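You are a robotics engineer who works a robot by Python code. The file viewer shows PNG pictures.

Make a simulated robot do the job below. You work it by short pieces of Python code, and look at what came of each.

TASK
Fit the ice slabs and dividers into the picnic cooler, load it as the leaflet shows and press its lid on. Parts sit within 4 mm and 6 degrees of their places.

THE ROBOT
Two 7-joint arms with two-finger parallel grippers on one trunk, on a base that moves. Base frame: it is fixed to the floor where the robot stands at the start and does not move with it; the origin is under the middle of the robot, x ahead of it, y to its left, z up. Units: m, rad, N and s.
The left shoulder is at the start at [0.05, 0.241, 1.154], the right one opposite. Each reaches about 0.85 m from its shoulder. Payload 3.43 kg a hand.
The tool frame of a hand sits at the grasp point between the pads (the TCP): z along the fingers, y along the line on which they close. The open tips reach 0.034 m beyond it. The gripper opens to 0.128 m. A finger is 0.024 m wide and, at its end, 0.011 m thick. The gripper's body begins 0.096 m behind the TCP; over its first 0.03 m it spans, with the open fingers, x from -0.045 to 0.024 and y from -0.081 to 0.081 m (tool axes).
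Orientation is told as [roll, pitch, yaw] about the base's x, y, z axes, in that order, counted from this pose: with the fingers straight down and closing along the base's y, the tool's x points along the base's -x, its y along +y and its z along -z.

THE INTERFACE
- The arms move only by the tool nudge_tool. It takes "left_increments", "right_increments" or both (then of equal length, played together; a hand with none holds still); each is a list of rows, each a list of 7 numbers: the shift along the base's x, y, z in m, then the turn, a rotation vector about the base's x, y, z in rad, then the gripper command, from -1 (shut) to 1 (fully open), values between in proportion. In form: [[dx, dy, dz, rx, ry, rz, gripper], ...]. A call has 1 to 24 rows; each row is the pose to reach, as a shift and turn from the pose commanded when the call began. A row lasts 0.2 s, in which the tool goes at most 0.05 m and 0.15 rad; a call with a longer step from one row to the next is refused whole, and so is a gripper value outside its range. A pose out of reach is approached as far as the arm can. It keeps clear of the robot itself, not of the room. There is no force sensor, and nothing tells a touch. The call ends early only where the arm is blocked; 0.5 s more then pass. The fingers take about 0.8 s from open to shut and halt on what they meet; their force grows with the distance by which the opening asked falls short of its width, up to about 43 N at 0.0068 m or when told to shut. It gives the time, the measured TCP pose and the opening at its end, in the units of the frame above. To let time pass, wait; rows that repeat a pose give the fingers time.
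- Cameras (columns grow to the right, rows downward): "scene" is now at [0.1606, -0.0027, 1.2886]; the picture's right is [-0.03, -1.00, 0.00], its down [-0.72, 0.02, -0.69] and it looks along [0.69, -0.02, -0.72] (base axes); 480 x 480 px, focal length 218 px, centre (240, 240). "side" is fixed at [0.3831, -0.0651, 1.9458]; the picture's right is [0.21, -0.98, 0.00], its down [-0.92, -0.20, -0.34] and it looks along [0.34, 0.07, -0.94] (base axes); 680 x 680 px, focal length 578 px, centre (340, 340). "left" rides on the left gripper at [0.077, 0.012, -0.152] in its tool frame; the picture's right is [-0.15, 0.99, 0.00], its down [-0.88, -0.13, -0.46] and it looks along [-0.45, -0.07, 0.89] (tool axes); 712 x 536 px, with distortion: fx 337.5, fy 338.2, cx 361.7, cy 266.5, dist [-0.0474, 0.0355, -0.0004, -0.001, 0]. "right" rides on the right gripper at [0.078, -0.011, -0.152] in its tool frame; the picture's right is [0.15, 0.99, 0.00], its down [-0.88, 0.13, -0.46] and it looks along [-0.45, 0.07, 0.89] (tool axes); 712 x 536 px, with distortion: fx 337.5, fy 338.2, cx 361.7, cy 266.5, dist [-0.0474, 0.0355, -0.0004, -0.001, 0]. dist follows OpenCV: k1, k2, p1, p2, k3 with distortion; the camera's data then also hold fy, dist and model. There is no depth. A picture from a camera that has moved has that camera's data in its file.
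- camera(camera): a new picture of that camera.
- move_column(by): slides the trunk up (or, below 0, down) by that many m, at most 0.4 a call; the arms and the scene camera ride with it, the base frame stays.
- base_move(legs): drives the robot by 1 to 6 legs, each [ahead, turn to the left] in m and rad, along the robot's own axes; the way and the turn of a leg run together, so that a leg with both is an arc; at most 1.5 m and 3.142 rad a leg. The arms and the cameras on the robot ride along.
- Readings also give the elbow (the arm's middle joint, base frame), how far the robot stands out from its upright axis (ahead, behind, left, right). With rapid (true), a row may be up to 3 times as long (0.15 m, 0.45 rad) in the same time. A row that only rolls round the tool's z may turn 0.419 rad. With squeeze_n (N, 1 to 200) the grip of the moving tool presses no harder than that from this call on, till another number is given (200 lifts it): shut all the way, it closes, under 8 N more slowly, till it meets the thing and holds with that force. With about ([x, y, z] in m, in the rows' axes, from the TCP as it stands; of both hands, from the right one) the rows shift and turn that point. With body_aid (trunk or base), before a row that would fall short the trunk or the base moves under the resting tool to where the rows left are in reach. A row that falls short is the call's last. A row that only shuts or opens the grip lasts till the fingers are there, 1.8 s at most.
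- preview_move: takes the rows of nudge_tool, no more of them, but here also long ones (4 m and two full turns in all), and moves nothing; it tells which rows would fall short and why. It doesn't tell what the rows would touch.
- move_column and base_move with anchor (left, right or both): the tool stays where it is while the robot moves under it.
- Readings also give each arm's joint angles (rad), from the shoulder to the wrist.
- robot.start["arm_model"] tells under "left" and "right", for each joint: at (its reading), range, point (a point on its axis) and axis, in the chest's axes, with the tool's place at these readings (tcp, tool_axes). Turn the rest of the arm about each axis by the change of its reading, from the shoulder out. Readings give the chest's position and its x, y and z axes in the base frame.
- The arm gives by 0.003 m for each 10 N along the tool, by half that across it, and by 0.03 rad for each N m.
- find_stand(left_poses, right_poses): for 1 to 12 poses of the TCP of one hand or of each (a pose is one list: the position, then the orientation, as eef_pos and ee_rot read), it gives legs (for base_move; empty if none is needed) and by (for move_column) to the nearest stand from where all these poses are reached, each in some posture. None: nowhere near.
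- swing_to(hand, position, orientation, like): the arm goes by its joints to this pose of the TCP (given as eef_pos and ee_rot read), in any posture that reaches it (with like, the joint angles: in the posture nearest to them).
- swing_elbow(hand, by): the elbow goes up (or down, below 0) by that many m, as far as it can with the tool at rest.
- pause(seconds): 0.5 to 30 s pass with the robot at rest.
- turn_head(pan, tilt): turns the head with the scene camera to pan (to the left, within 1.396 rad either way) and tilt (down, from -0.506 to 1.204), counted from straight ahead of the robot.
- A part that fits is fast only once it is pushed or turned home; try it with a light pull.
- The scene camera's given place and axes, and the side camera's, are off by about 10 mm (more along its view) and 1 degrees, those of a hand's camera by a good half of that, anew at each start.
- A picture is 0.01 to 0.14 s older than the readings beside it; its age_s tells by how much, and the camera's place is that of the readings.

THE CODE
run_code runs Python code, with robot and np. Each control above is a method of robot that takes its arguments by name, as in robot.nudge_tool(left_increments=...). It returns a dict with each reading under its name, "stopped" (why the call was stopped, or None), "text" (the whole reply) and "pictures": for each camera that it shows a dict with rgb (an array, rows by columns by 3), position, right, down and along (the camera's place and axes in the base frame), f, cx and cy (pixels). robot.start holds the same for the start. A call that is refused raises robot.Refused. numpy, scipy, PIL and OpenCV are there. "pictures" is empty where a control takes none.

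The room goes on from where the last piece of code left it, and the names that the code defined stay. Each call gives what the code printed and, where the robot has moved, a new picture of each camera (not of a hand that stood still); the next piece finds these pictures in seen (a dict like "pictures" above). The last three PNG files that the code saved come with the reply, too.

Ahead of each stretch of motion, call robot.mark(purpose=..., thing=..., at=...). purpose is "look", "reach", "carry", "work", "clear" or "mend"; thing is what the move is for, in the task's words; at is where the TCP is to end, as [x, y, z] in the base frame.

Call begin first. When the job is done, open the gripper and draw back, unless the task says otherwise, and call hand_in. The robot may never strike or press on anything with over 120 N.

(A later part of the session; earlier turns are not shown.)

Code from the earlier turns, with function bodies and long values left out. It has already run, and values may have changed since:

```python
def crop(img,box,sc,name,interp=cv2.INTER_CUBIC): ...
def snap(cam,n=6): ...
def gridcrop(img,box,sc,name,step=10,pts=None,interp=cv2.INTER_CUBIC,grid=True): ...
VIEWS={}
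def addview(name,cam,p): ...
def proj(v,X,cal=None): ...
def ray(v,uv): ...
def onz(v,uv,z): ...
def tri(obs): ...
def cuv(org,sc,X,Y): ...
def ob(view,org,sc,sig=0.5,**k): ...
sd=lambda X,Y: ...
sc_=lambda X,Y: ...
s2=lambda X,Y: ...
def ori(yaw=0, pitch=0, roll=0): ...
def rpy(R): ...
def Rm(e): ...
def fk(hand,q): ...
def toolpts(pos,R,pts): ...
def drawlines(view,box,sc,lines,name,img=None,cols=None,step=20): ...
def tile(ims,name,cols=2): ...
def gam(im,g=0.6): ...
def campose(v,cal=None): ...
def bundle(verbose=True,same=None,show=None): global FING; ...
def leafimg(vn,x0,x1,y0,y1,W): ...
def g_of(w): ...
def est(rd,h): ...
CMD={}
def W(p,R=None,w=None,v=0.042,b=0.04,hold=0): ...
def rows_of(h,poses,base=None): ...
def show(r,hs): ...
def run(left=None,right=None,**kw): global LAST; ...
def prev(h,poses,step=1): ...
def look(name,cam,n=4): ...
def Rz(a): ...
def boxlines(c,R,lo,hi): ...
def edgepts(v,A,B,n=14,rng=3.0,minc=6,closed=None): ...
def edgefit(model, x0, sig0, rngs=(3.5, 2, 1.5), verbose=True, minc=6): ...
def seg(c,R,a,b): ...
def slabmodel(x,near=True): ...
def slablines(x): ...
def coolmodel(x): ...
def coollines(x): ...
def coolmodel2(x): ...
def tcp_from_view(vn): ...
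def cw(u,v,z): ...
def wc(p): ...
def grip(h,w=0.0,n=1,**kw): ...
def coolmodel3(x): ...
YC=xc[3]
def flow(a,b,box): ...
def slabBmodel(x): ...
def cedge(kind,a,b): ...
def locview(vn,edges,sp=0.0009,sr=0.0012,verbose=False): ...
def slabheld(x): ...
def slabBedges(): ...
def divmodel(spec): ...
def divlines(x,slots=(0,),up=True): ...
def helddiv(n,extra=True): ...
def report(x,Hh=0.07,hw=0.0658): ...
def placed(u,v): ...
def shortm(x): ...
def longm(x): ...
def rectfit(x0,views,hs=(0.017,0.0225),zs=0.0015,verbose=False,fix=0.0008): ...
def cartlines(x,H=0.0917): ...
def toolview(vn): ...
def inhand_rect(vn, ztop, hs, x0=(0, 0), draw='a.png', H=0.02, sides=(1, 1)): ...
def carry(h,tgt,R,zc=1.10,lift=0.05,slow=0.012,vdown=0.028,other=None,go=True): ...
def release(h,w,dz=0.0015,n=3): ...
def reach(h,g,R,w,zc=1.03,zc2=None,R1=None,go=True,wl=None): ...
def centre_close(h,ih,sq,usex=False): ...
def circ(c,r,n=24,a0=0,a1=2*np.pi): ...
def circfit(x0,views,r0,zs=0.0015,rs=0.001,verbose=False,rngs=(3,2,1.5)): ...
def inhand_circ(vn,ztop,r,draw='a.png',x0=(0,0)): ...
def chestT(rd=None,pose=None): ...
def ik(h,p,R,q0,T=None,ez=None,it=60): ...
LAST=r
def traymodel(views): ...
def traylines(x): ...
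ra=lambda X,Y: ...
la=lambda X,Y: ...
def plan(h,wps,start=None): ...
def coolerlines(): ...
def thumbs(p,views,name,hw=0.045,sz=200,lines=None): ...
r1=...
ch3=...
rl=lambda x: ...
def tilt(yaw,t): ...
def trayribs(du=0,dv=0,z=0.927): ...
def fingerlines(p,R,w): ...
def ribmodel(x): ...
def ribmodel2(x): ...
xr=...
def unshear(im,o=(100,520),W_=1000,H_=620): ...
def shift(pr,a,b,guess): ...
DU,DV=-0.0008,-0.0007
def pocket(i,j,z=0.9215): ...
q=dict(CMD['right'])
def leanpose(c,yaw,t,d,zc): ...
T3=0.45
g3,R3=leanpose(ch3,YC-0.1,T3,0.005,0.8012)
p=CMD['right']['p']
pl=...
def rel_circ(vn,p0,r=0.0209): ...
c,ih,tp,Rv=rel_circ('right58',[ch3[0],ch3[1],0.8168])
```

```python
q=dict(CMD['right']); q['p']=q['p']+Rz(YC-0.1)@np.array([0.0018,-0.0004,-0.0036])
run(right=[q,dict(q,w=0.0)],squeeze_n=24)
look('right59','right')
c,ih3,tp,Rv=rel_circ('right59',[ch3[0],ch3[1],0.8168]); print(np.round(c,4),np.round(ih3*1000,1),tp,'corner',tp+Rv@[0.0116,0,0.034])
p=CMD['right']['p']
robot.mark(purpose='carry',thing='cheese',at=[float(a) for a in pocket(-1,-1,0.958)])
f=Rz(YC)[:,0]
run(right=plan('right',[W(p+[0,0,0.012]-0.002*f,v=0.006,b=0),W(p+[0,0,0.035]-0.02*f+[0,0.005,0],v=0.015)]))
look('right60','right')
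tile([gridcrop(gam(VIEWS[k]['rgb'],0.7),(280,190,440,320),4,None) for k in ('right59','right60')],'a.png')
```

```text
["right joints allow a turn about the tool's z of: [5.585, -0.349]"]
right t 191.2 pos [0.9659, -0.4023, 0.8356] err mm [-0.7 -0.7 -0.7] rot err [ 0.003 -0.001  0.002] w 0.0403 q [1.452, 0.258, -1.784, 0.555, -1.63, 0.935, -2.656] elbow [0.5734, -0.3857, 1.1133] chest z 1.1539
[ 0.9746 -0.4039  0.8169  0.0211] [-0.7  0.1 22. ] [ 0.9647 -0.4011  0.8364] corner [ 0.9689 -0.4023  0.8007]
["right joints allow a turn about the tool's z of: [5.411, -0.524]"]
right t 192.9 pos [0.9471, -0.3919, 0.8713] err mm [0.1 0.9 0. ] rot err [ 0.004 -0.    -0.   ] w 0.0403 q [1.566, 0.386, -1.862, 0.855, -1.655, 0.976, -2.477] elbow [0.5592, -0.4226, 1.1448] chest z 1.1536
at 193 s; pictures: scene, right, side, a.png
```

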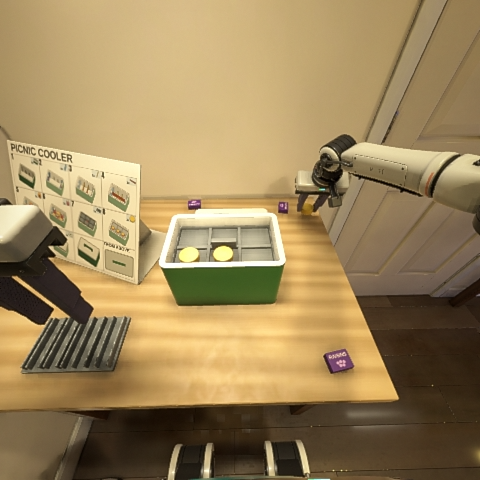

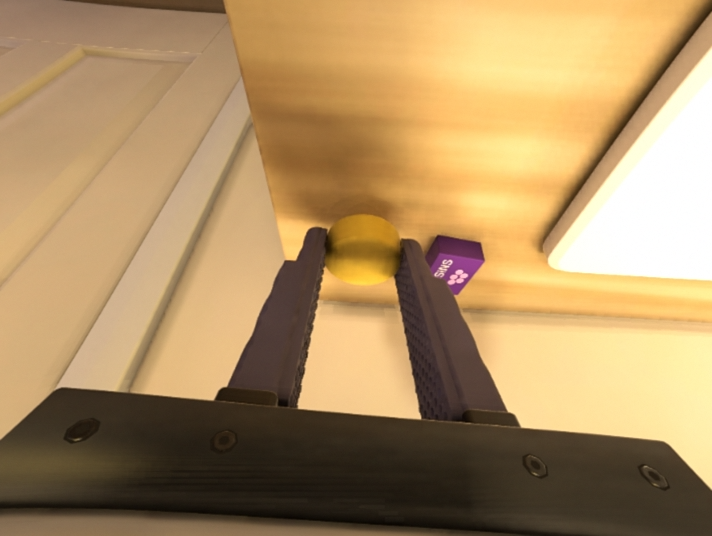

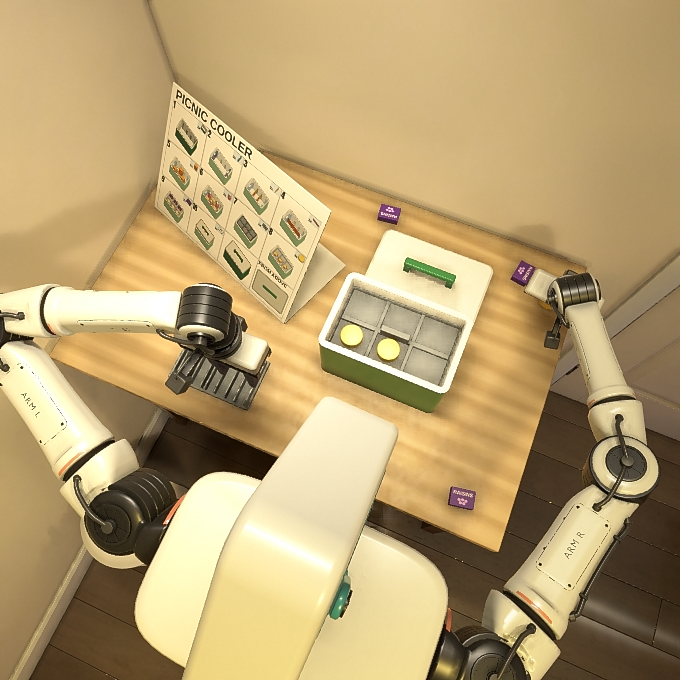

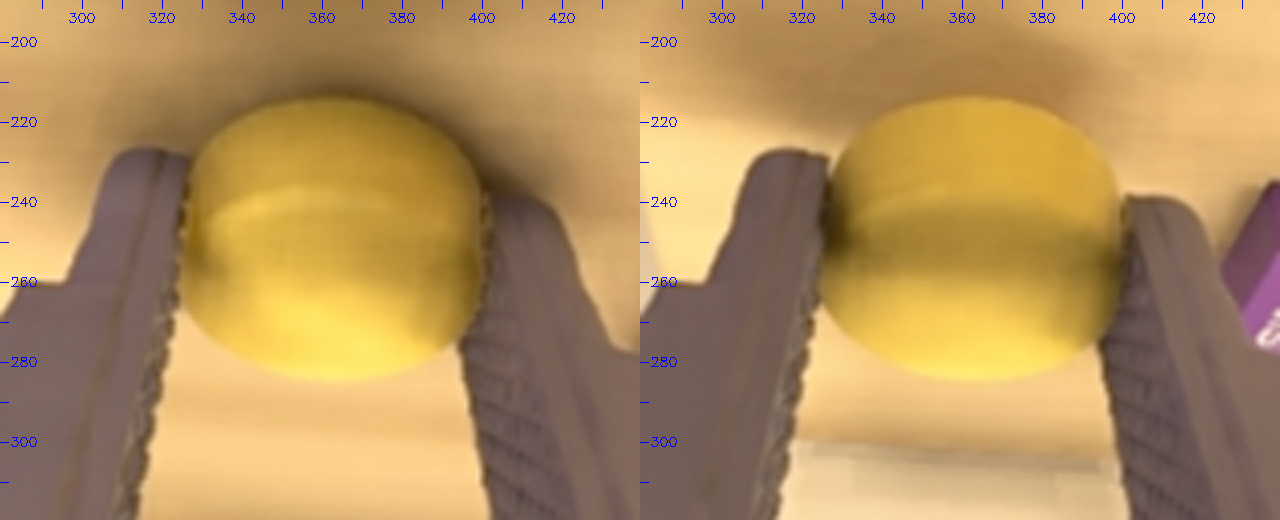

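```python
Rp=tilt(YC,T3)
tgt3=cw(-0.0333,-0.0728,0.9383)-Rp@ih3
p=CMD['right']['p']
pl=plan('right',[W(cw(0.14,-0.24,1.035),v=0.03,b=0.05),W([tgt3[0],tgt3[1],1.04],Rp,v=0.032,b=0.03),W(tgt3+[0,0,0.022],v=0.022,b=0),W(tgt3+[0,0,0.0095],v=0.008)])
prev('right',pl); print(np.round([list(wc(q['p'])) for q in pl],3))
run(right=pl)
look('right61','right');look('scene61','scene')
locview('right61',[('oF',-0.1,0.1),('iF',-0.1,0.1),('oR',-0.05,0.04),('oL',-0.05,0.0)],verbose=True)
tp=tcp_from_view('right61')[2]; Rv=Rm(tcp_from_view('right61')[1]); print(wc(tp),wc(tp+Rv@ih3))
drawlines('right61',(200,120,660,420),3,trayribs(-0.0015,-0.0011,0.9265)+coolerlines()+[circ(tp+Rv@ih3,0.0209)],'a.png')
```

```text
19 rows: every row is in reach
[[ 0.219 -0.26   0.885]
 [ 0.206 -0.256  0.911]
 [ 0.192 -0.253  0.937]
 [ 0.178 -0.25   0.962]
 [ 0.165 -0.246  0.988]
 [ 0.15  -0.241  1.012]
 [ 0.129 -0.228  1.029]
 [ 0.106 -0.209  1.036]
 [ 0.083 -0.188  1.037]
 [ 0.06  -0.167  1.037]
 [ 0.037 -0.146  1.038]
 [ 0.014 -0.125  1.038]
 [-0.009 -0.104  1.039]
 [-0.032 -0.083  1.037]
 [-0.043 -0.073  1.019]
 [-0.044 -0.073  0.998]
 [-0.044 -0.073  0.979]
 [-0.044 -0.073  0.971]
 [-0.044 -0.073  0.967]]
["right joints allow a turn about the tool's z of: [4.712, -1.571]"]
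right t 197.1 pos [0.7168, -0.1573, 0.9669] err mm [ 0.1 -0.1 -0.4] rot err [0.005 0.001 0.001] w 0.0403 q [1.93, 0.394, -1.845, 2.035, -1.785, 1.335, -1.459] elbow [0.5418, -0.4224, 1.2499] chest z 1.1542
x [-0.0009 -0.0001 -0.0012 -0.0003  0.      0.0001] 
sd [0.6 0.7 0.4 1.1 1.2 1.2] 
res [('right61', 12, -0.8), ('right61', 13, 0.2), ('right61', 0, None), ('right61', 11, 0.1)]
right61 d [-0.9 -0.1 -1.2 -0.3  0.   0.1]
[-0.0452 -0.0742  0.9672] [-0.035  -0.074   0.9476]
at 197 s; pictures: scene, right, side, a.png
```

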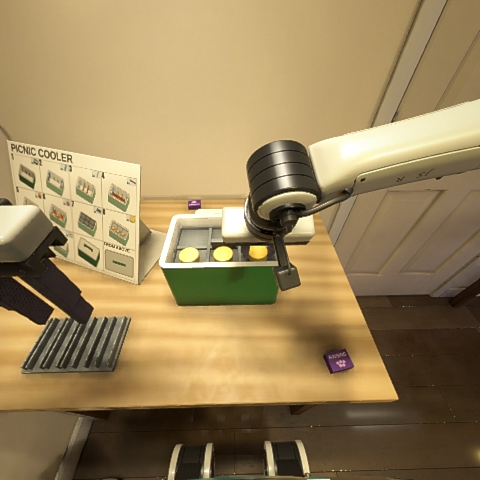

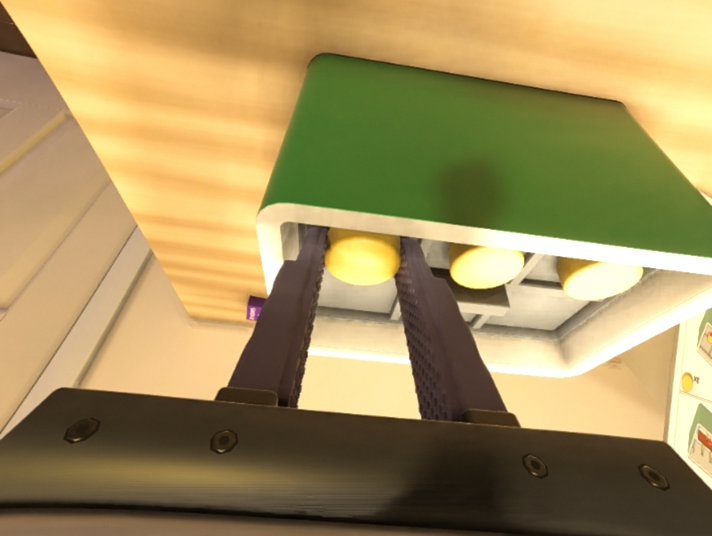

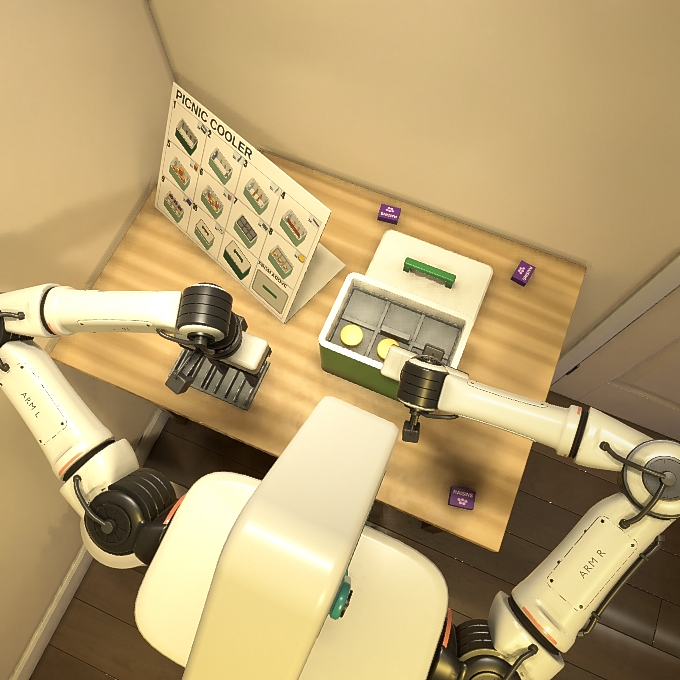

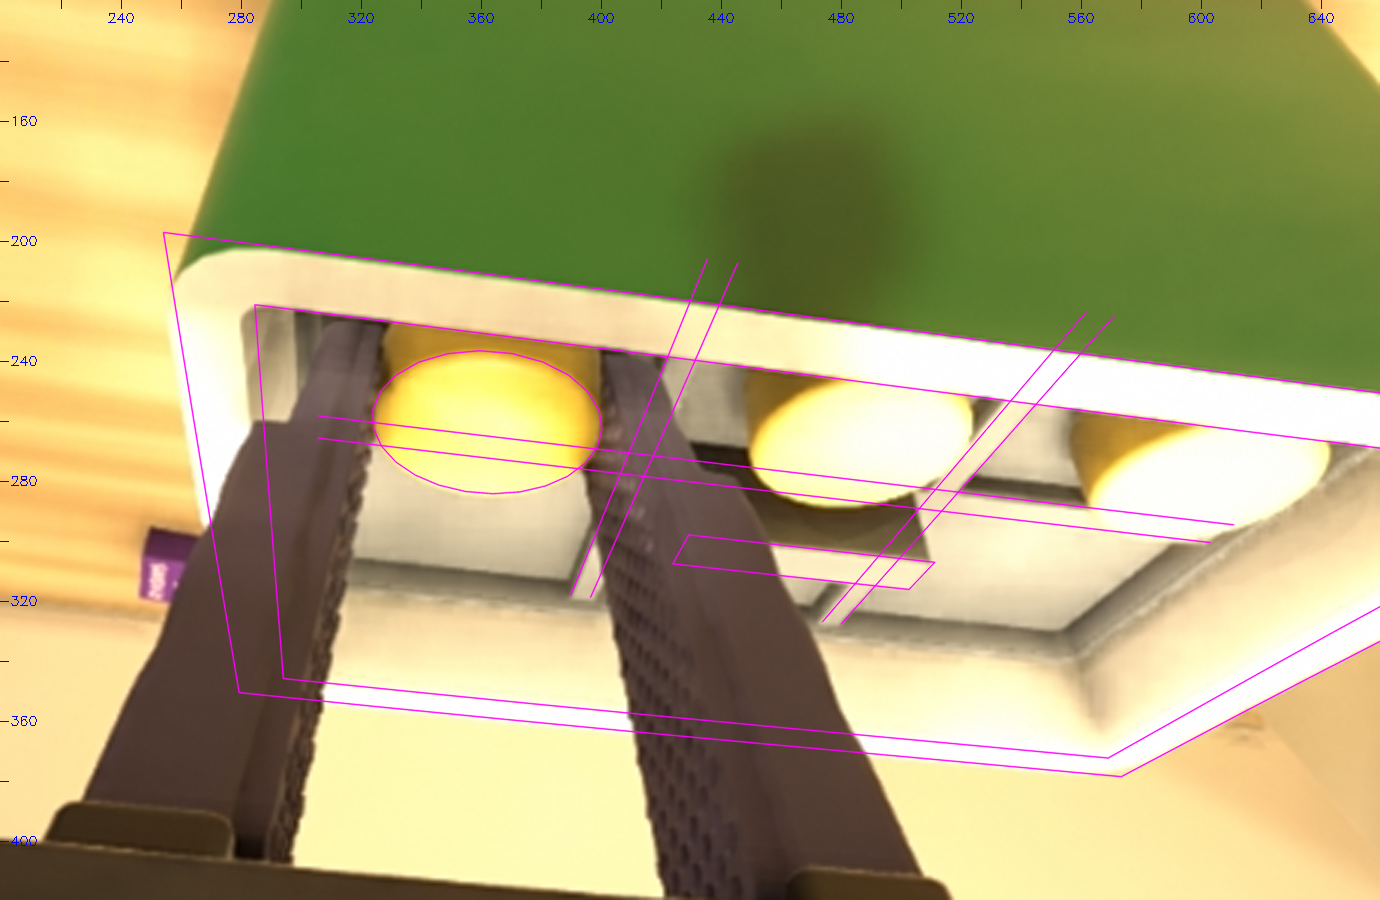

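```python
p=CMD['right']['p']+Rz(YC)@np.array([0.0014,0.0014,0])
run(right=[dict(CMD['right'],p=p+[0,0,dz]) for dz in (-0.002,-0.006,-0.0085)])
look('right62','right')
locview('right62',[('oF',-0.1,0.1),('iF',-0.1,0.1),('oR',-0.05,0.0),('oL',-0.05,0.0)])
tp=tcp_from_view('right62')[2]; Rv=Rm(tcp_from_view('right62')[1]); cc=wc(tp+Rv@ih3); print(wc(tp),cc)
if abs(cc[0]+0.0333)<0.002 and abs(cc[1]+0.0728)<0.0018 and cc[2]<0.9415:
    robot.mark(purpose='clear',thing='cheese',at=[float(a) for a in pocket(-1,-1,1.03)])
    release('right',0.0448,dz=0,n=3)
    look('right63','right')
    tile([gridcrop(gam(VIEWS[k]['rgb'],0.7),(250,180,470,330),3,None) for k in ('right62','right63')],'a.png')
```

```text
["right joints allow a turn about the tool's z of: [4.712, -1.571]"]
right t 197.9 pos [0.7177, -0.1569, 0.9581] err mm [-0.6 -0.8 -0.7] rot err [ 0.006  0.001 -0.   ] w 0.0403 q [1.915, 0.389, -1.855, 2.032, -1.805, 1.325, -1.45] elbow [0.5434, -0.4191, 1.2479] chest z 1.1542
right62 d [-0.5 -0.5 -1.1 -0.4  0.1  0.1]
[-0.0433 -0.0719  0.9583] [-0.0331 -0.0717  0.9388]
["right joints allow a turn about the tool's z of: [4.712, -1.571]"]
right t 203.5 pos [0.7176, -0.157, 0.958] err mm [-0.7 -0.9 -0.8] rot err [ 0.006  0.001 -0.   ] w 0.0452 q [1.915, 0.389, -1.855, 2.032, -1.805, 1.326, -1.45] elbow [0.5434, -0.4191, 1.2479] chest z 1.1542
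at 204 s; pictures: scene, right, side, a.png
```

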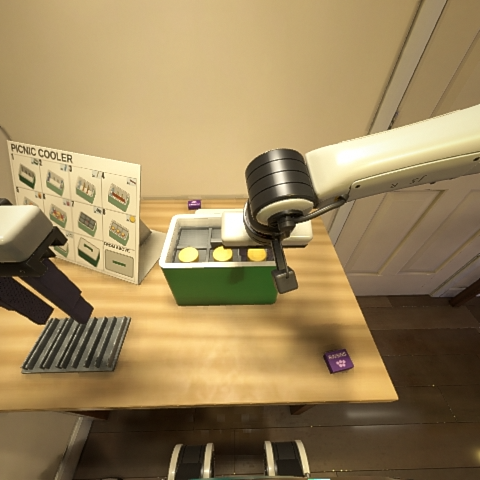

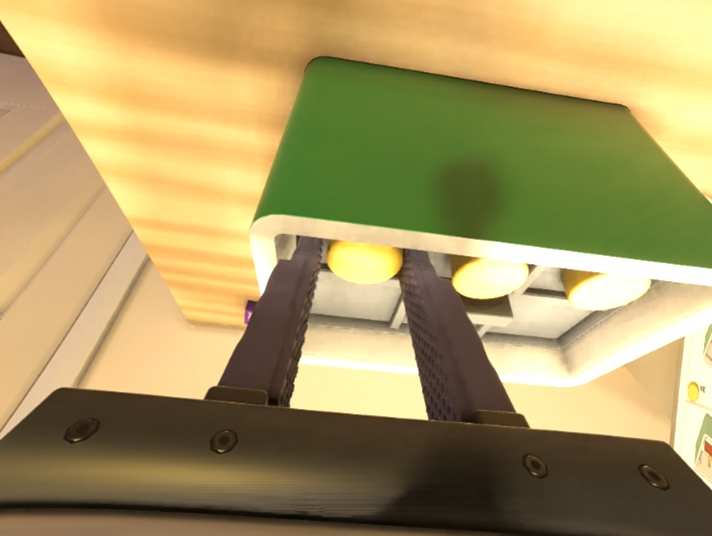

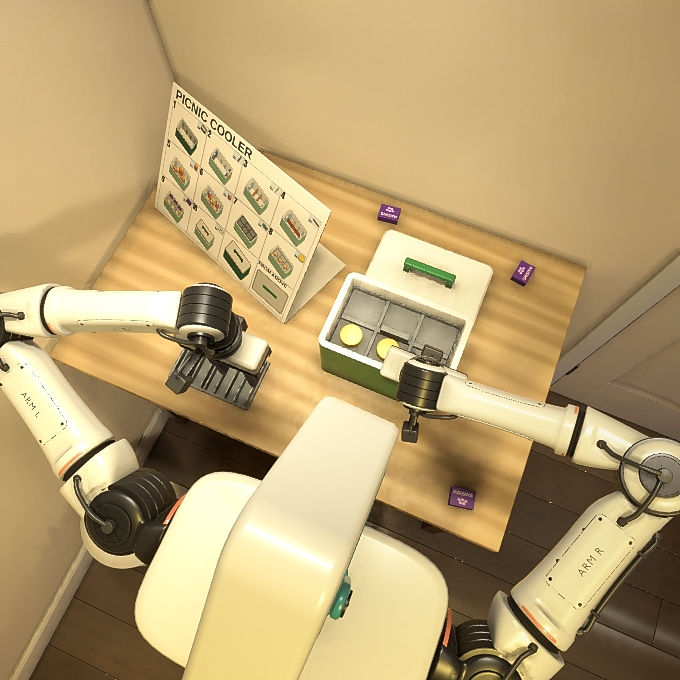

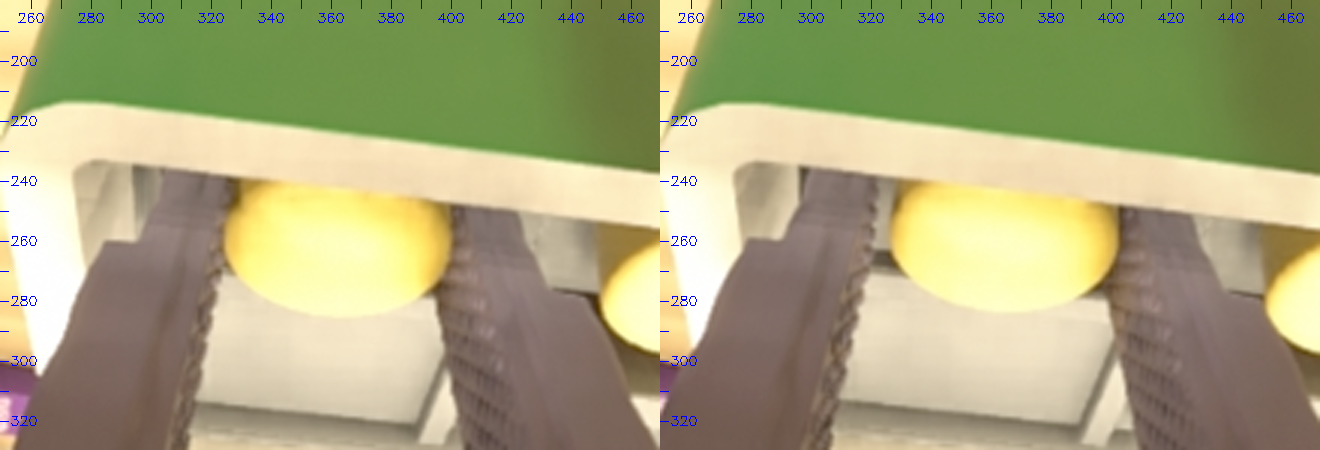

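```python
ZB=0.8372
gr1=np.array([r1[0],r1[1],ZB]); R1=ori(r1[3])
p=CMD['right']['p']; ax=CMD['right']['R'][:,2]
pl=plan('right',[W(p+[0,0,0.02],v=0.01,b=0),W([p[0],p[1],1.03],v=0.03,b=0.025),W([0.60,-0.235,1.02],tilt(-0.09,0.1),0.064,b=0.04),W([gr1[0],gr1[1],0.93],R1,b=0.05,v=0.035),W(gr1+[0,0,0.02],v=0.028,b=0),W(gr1,v=0.01)])
prev('right',pl); print(np.round([list(wc(q['p']))+[q['w']] for q in pl],3))
q=np.array(LAST['right_joint angles'])
for k in pl[::3]+[pl[-1]]:
    q,e,er,pts_=ik('right',k['p'],k['R'],q); print(np.round(q,2),round(e,4),np.round(pts_[3],3))
```

```text
16 rows: every row is in reach
[[-0.042 -0.071  0.964  0.045]
 [-0.042 -0.071  0.974  0.045]
 [-0.042 -0.071  0.994  0.045]
 [-0.046 -0.075  1.023  0.045]
 [-0.074 -0.103  1.027  0.064]
 [-0.104 -0.132  1.024  0.064]
 [-0.133 -0.16   1.018  0.064]
 [-0.157 -0.182  1.001  0.064]
 [-0.176 -0.198  0.977  0.064]
 [-0.193 -0.214  0.952  0.064]
 [-0.206 -0.224  0.924  0.064]
 [-0.211 -0.228  0.897  0.064]
 [-0.211 -0.228  0.869  0.064]
 [-0.211 -0.228  0.852  0.064]
 [-0.211 -0.228  0.842  0.064]
 [-0.211 -0.228  0.837  0.064]]
[ 1.92  0.39 -1.85  2.03 -1.8   1.33 -1.46] 0.0 [ 0.543 -0.419  1.25 ]
[ 2.02  0.42 -1.76  2.01 -1.65  1.41 -1.53] 0.0 [ 0.528 -0.425  1.277]
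[ 2.02  0.74 -1.69  2.2  -1.33  1.5  -1.79] 0.0 [ 0.469 -0.502  1.257]
[ 1.92  0.96 -1.8   2.42 -1.42  1.46 -1.87] 0.0 [ 0.423 -0.544  1.216]
[ 1.73  1.01 -1.96  2.46 -1.72  1.34 -1.86] 0.0 [ 0.42  -0.552  1.176]
[ 1.65  0.98 -2.02  2.43 -1.83  1.29 -1.84] 0.0 [ 0.426 -0.549  1.161]
[ 1.65  0.98 -2.02  2.43 -1.83  1.29 -1.84] 0.0 [ 0.426 -0.549  1.161]
at 204 s; pictures: scene, side
```

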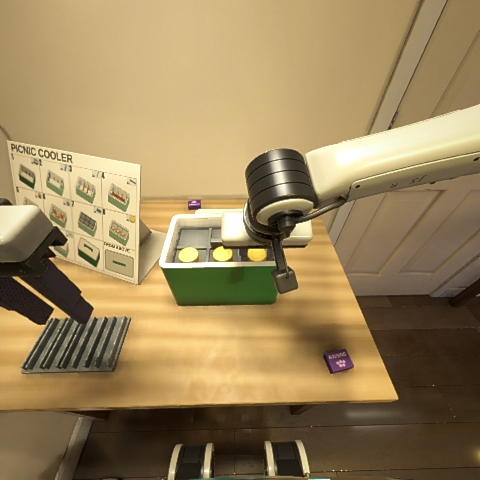

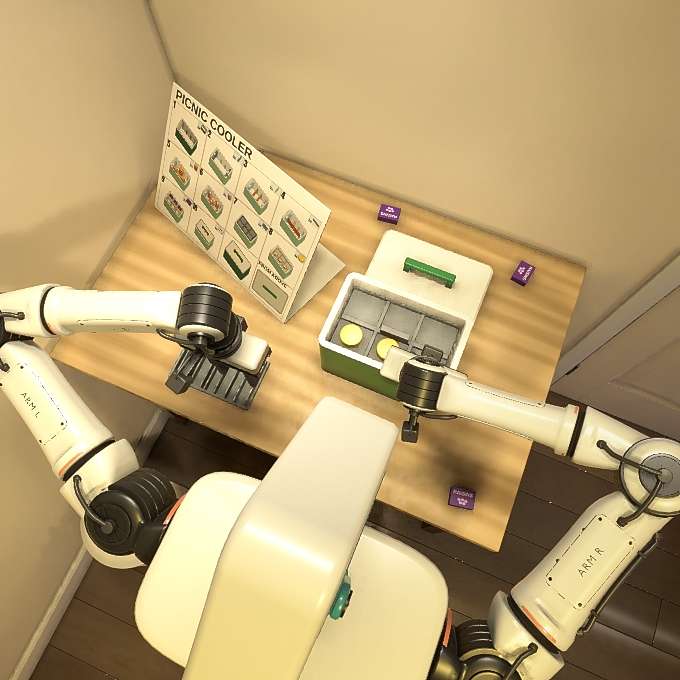

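```python
pl=plan('right',[W(p+[0,0,0.02],v=0.01,b=0),W([p[0],p[1],1.03],v=0.03,b=0.025),W([0.62,-0.225,1.02],tilt(-0.09,0.12),0.064,b=0.04),W([gr1[0]+0.005,gr1[1],0.885],R1,b=0.03,v=0.035),W(gr1+[0,0,0.02],v=0.025,b=0),W(gr1,v=0.01)])
robot.mark(purpose='reach',thing='raisin box',at=[float(a) for a in gr1])
run(right=pl)
look('right64','right');look('scene64','scene');look('side64','side')
ihb=inhand_rect('right64',ZB-0.8168,(0.0168,0.0226),H=0.0168)
```

```text
["right joints allow a turn about the tool's z of: [4.887, -1.222]"]
right t 207.2 pos [0.5225, -0.2783, 0.8386] err mm [-1.2  0.5  1.4] rot err [-0.002 -0.001 -0.002] w 0.0642 q [1.653, 0.981, -2.023, 2.435, -1.841, 1.29, -1.833] elbow [0.4269, -0.5473, 1.1628] chest z 1.1551
in hand [-0.7 -1.  20.2  3.2]
at 207 s; pictures: scene, right, side, a.png
```

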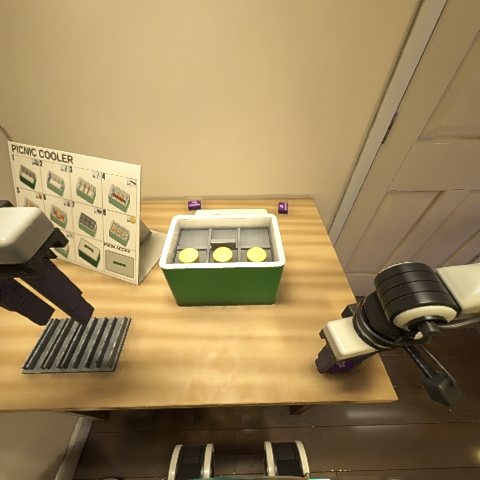

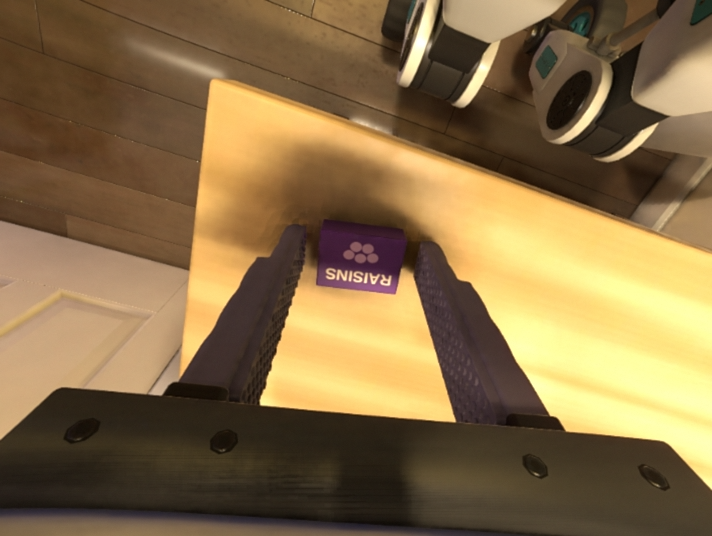

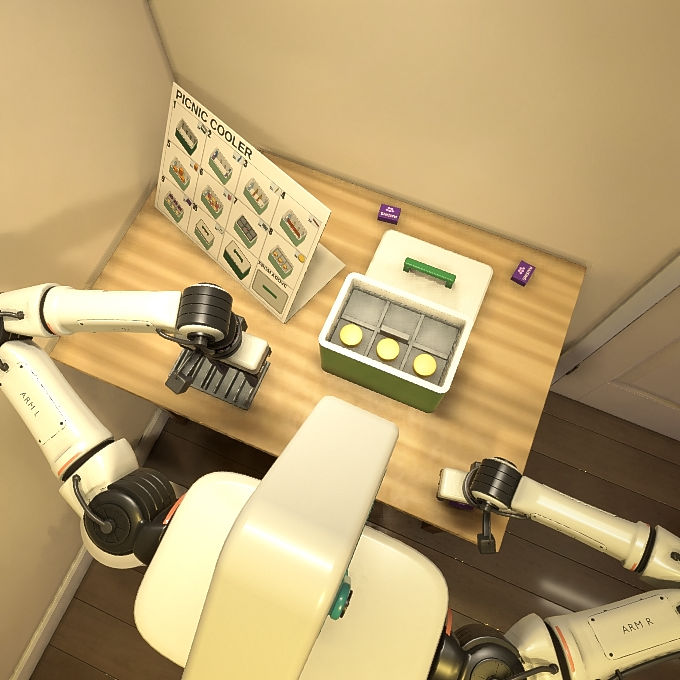

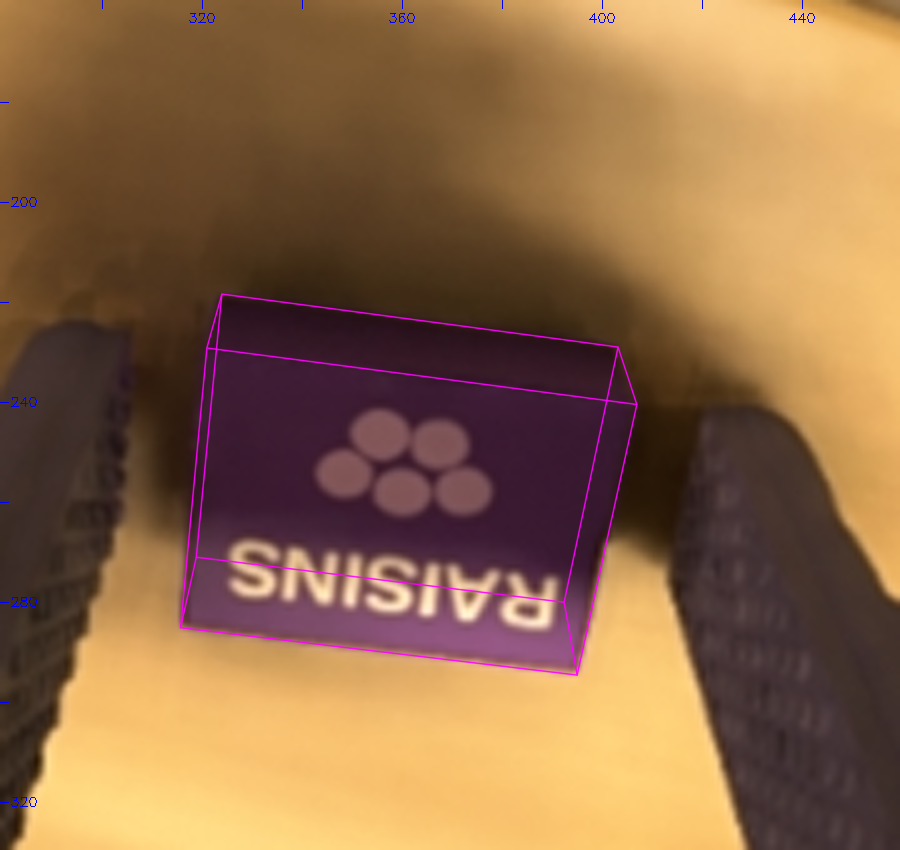

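```python
q=dict(CMD['right']); q['p']=q['p']+q['R']@np.array([ihb[0],ihb[1],0.0013])
run(right=[q,dict(q,w=0.0)],squeeze_n=22)
look('right65','right'); ZB1=LAST['right_eef_pos'][2]
ihb=inhand_rect('right65',0.0203,(0.0168,0.0226),H=0.0168,draw=None,sides=(1,0))
p=CMD['right']['p']
robot.mark(purpose='carry',thing='raisin box',at=[float(a) for a in pocket(1,1,0.96)])
run(right=plan('right',[W(p+[0.001,0,0.012],v=0.007,b=0),W(p+[0.02,0.005,0.04],v=0.018)]))
look('right66','right')
ihb2=inhand_rect('right66',0.0203,(0.0168,0.0226),H=0.0168,sides=(1,0))
locview('scene64',[('oF',-0.1,0.1),('iF',-0.1,0.1),('oL',-0.06,0.06),('oR',-0.06,0.06),('bF',-0.1,0.1)])
locview('side64',[('oF',-0.1,0.1),('iF',-0.1,0.1),('oL',-0.06,0.06),('oR',-0.06,0.06)])
for j in (1,0,-1):
    c=circfit(cw(-0.0335,j*0.072,0.9385),['scene64','side64'],0.0209,zs=0.0005); print(j,np.round(wc(c[:3]),4),round(c[3],4))
drawlines('side64',(310,260,490,410),6,trayribs(-0.001,0,0.9265)+[circ(cw(-0.0325,j*0.0718,0.9385),0.0209) for j in (1,0,-1)],'b.png')
```

```text
["right joints allow a turn about the tool's z of: [4.887, -1.222]"]
right t 208.7 pos [0.5248, -0.2793, 0.8365] err mm [0.5 0.4 0.6] rot err [-0.002 -0.001 -0.003] w 0.045 q [1.649, 0.984, -2.025, 2.428, -1.843, 1.288, -1.84] elbow [0.4278, -0.5468, 1.1611] chest z 1.1551
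in hand [ 0.3  0.  20.2  2.8]
["right joints allow a turn about the tool's z of: [4.887, -1.047]"]
right t 210.1 pos [0.5442, -0.2739, 0.8757] err mm [-0.1  0.8 -0.2] rot err [-0.002 -0.001 -0.003] w 0.045 q [1.754, 0.951, -1.953, 2.395, -1.67, 1.337, -1.876] elbow [0.4346, -0.5452, 1.1859] chest z 1.1561
in hand [ 0.6 -0.  20.1 -3. ]
scene64 d [ 0.2 -0.1 -0.1 -0.1 -0.1 -0. ]
side64 d [-0.  -0.  -0.1 -0.1  0.1  0.1]
1 [-0.0333  0.0743  0.9385] 0.0209
0 [-0.0327  0.0017  0.9386] 0.0209
-1 [-0.0346 -0.0709  0.9385] 0.0208
at 210 s; pictures: scene, right, side, a.png, b.png
```

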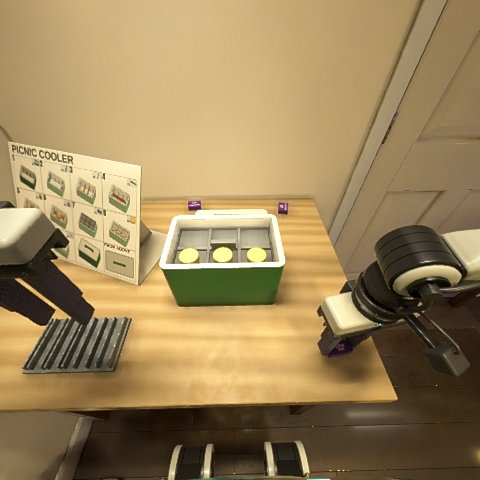

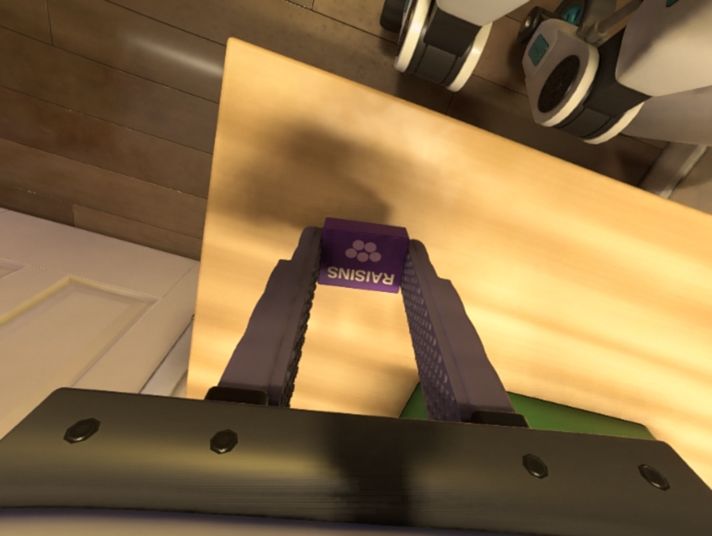

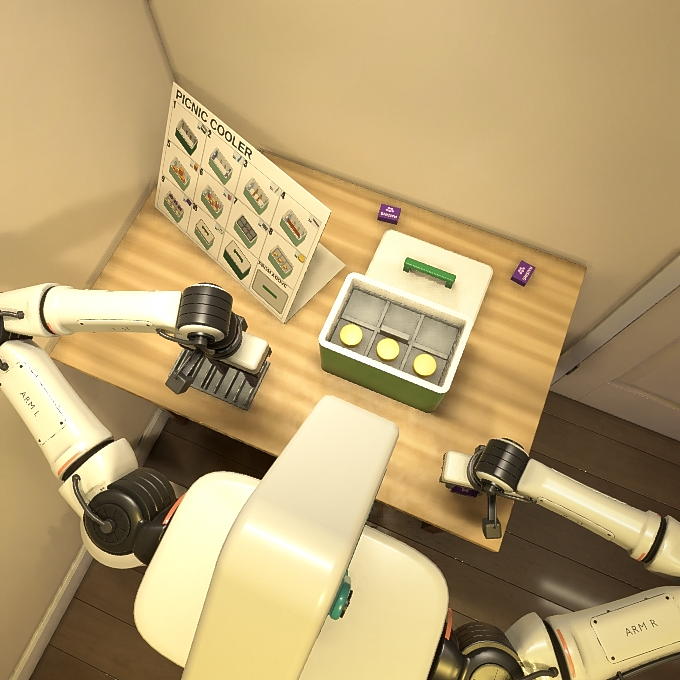

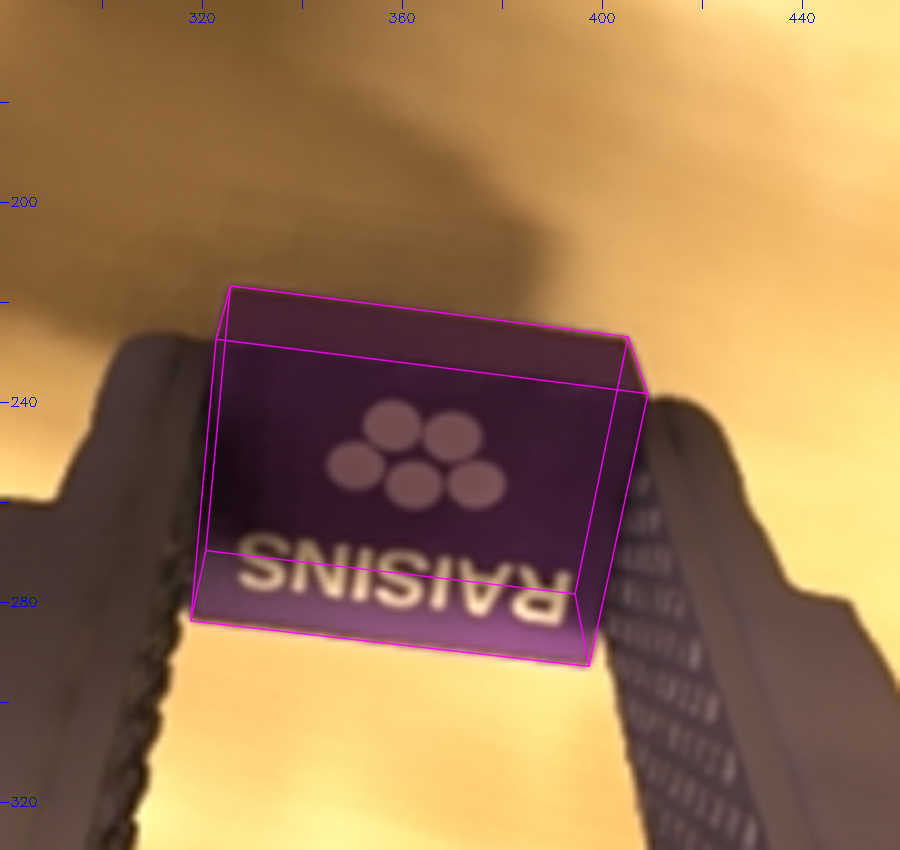

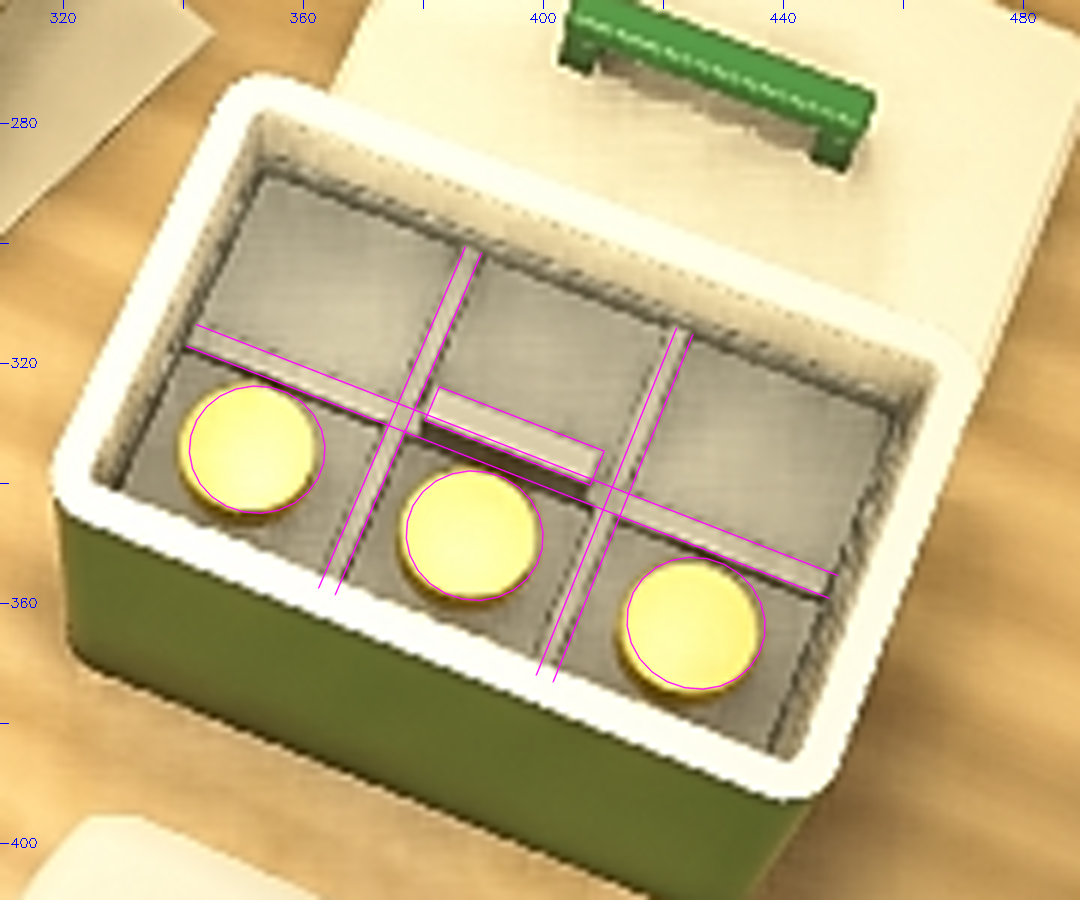

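```python
Rp=ori(YC)
tb=cw(0.0318,0.0712,0.966)-Rp@np.array([ihb2[0],0,0])
p=CMD['right']['p']
pl=plan('right',[W([0.61,-0.235,1.035],v=0.032,b=0.05),W([tb[0],tb[1],1.04],Rp,v=0.036,b=0.03),W(tb+[0,0,0.012],v=0.022,b=0),W(tb,v=0.008)])
prev('right',pl); print(np.round([list(wc(q['p'])) for q in pl],3))
run(right=pl)
look('right67','right');look('scene67','scene')
ihb2=inhand_rect('right67',0.0203,(0.0168,0.0226),H=0.0168,sides=(1,0),draw=None)
locview('right67',[('oF',-0.1,0.1),('iF',-0.1,0.1),('oR',-0.05,0.04),('oL',-0.05,0.04)],verbose=True)
tp=tcp_from_view('right67')[2]; Rv=Rm(tcp_from_view('right67')[1]); print(wc(tp),wc(tp+Rv@ihb2[:3]),rpy(Rv)[2]-YC)
drawlines('right67',(20,0,520,400),2.6,trayribs(-0.0013,0.0004,0.9265)+coolerlines()+fingerlines(tp,Rv,0.045),'a.png')
```

```text
19 rows: every row is in reach
[[-0.186 -0.216  0.891]
 [-0.176 -0.207  0.919]
 [-0.166 -0.198  0.946]
 [-0.156 -0.189  0.974]
 [-0.146 -0.179  1.001]
 [-0.132 -0.164  1.023]
 [-0.112 -0.138  1.035]
 [-0.093 -0.11   1.036]
 [-0.073 -0.081  1.037]
 [-0.054 -0.053  1.037]
 [-0.034 -0.025  1.038]
 [-0.014  0.004  1.039]
 [ 0.005  0.032  1.039]
 [ 0.025  0.06   1.037]
 [ 0.032  0.071  1.018]
 [ 0.032  0.071  0.997]
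 [ 0.032  0.071  0.977]
 [ 0.032  0.071  0.969]
 [ 0.032  0.071  0.966]]
["right joints allow a turn about the tool's z of: [3.84, -0.698]"]
right t 214.3 pos [0.8171, -0.0298, 0.9661] err mm [-1.1 -0.   0.1] rot err [0.    0.002 0.002] w 0.0453 q [1.749, -0.262, -1.763, 0.714, -1.276, 1.548, -2.183] elbow [0.5944, -0.2233, 1.2024] chest z 1.1544
in hand [ 2.1  0.  20.5  0.4]
x [-0.0008  0.0008  0.0004  0.      0.     -0.0001] 
sd [0.2 0.4 0.8 1.2 1.2 1.1] 
res [('right67', 0, None), ('right67', 8, -0.1), ('right67', 0, None), ('right67', 13, -0.0)]
right67 d [-0.8  0.8  0.4  0.   0.  -0.1]
[0.0311 0.0711 0.9646] [0.0289 0.0711 0.944 ] 0.0025644081151058595
at 214 s; pictures: scene, right, side, a.png
```

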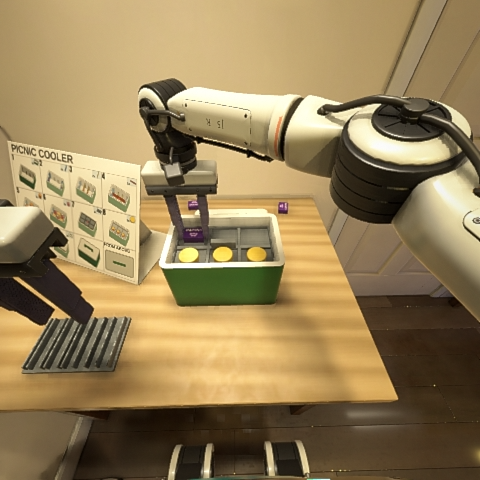

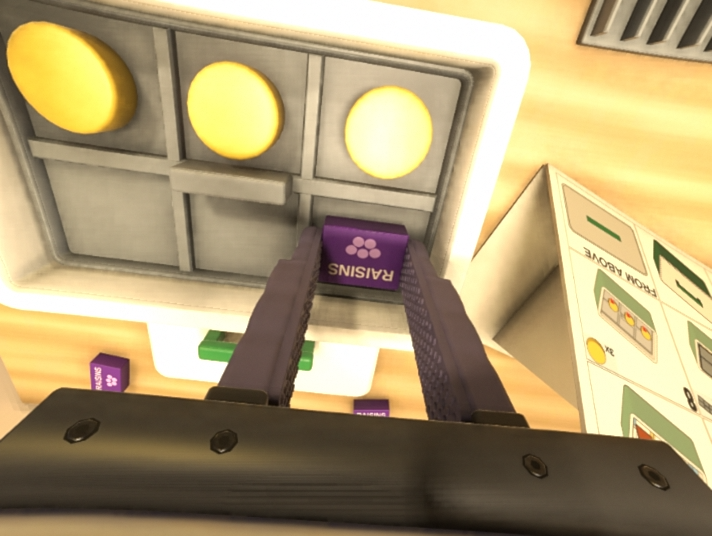

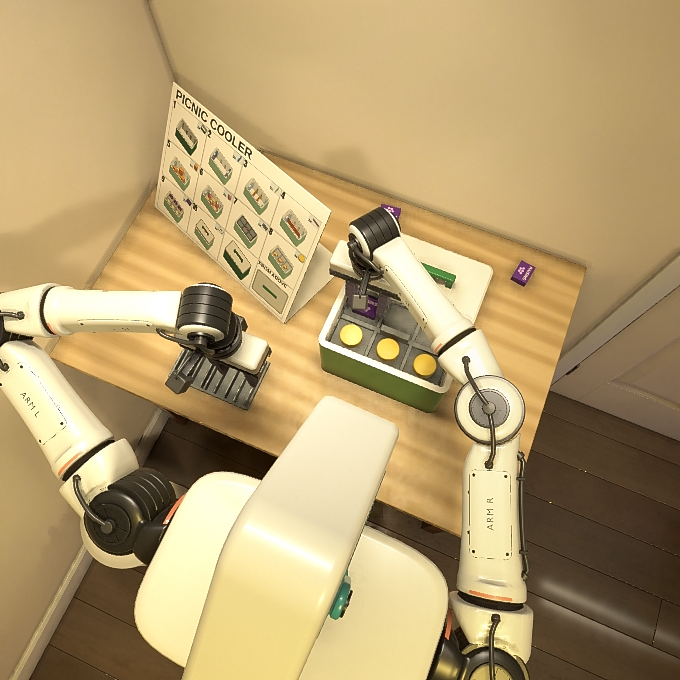

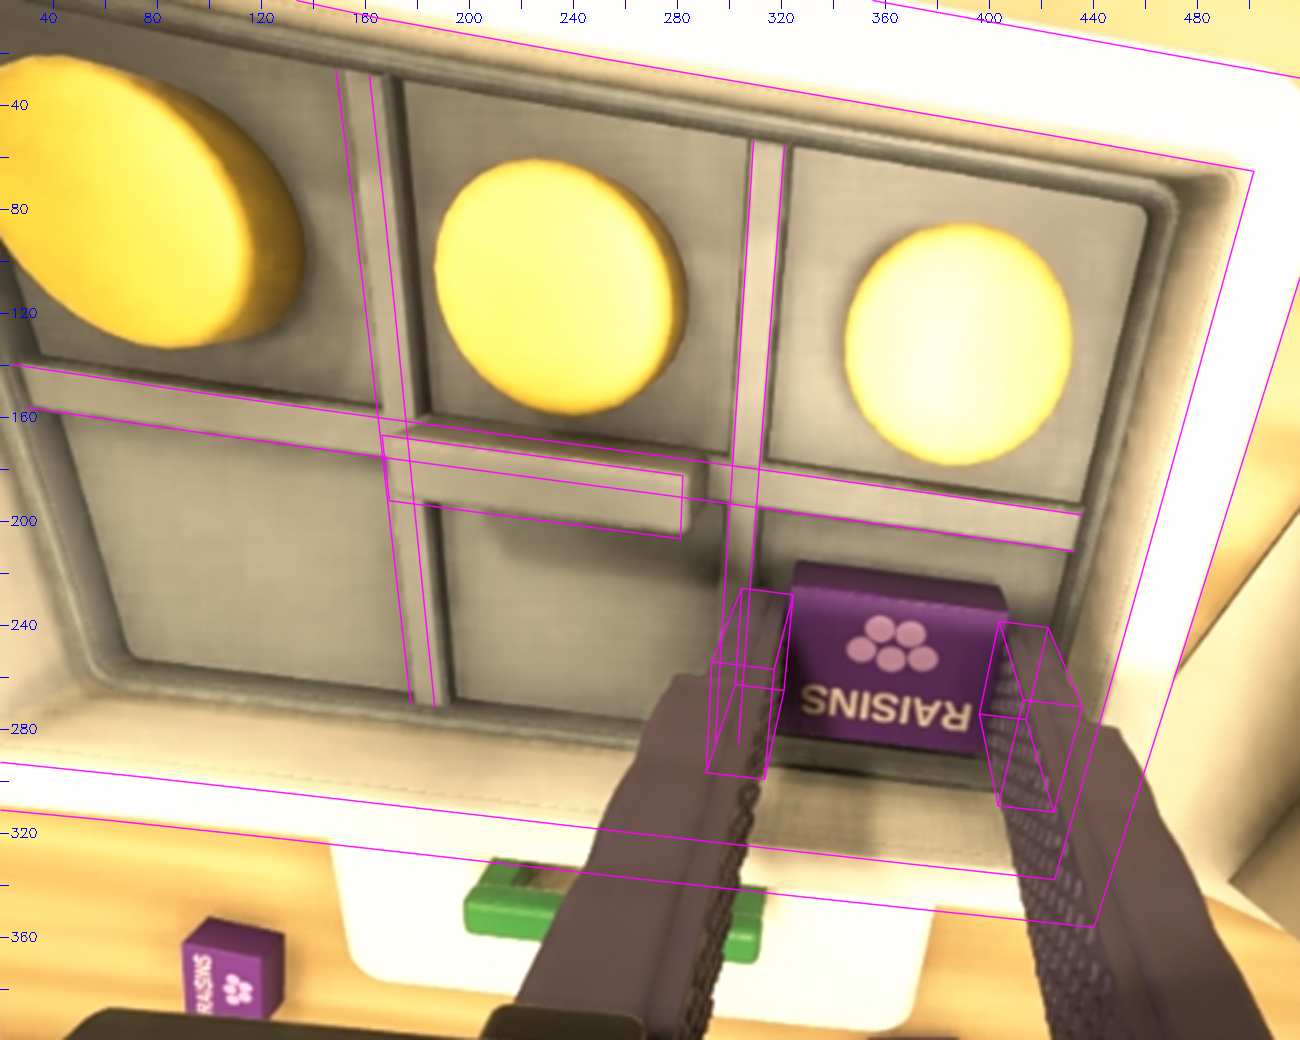

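```python
p=CMD['right']['p']+Rz(YC)@np.array([0.0012,0.0002,0])
run(right=[dict(CMD['right'],p=p+[0,0,dz]) for dz in (-0.002,-0.0043)])
robot.mark(purpose='clear',thing='raisin box',at=[float(a) for a in pocket(1,1,1.04)])
release('right',0.0492,dz=0,n=3)
look('right68','right');look('scene68','scene');look('side68','side')
locview('right68',[('iF',-0.1,0.1),('oF',0.05,0.1),('oL',-0.05,0.04),('oB',-0.1,0.0)],verbose=True)
tp=tcp_from_view('right68')[2]; Rv=Rm(tcp_from_view('right68')[1]); print(wc(tp))
def boxat(u,v,yaw=0,z=0.9385): return boxlines(cw(u,v,z),Rz(YC+yaw),[-0.0168,-0.0226,-0.017],[0.0168,0.0226,0])
drawlines('right68',(220,100,500,360),4.5,trayribs(-0.0013,0.0006,0.9265)+boxat(0.0325,0.0718),'a.png')
```

```text
["right joints allow a turn about the tool's z of: [3.665, -0.698]"]
right t 215.0 pos [0.8207, -0.0293, 0.9619] err mm [1.3 0.5 0.2] rot err [0.    0.002 0.002] w 0.045 q [1.74, -0.267, -1.766, 0.7, -1.279, 1.545, -2.19] elbow [0.593, -0.2211, 1.1987] chest z 1.1544
["right joints allow a turn about the tool's z of: [3.665, -0.698]"]
right t 216.1 pos [0.8207, -0.0292, 0.9619] err mm [1.3 0.6 0.2] rot err [0.    0.001 0.002] w 0.049 q [1.742, -0.267, -1.766, 0.702, -1.279, 1.545, -2.189] elbow [0.593, -0.2211, 1.1987] chest z 1.1544
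x [-0.0003  0.0007 -0.0003  0.0001  0.     -0.0002] 
sd [0.2 0.3 0.3 1.2 1.2 1.1] 
res [('right68', 7, 0.0), ('right68', 0, None), ('right68', 11, -0.1), ('right68', 14, -0.1)]
right68 d [-0.3  0.7 -0.3  0.1  0.  -0.2]
[0.0342 0.0708 0.9612]
at 216 s; pictures: scene, right, side, a.png
```

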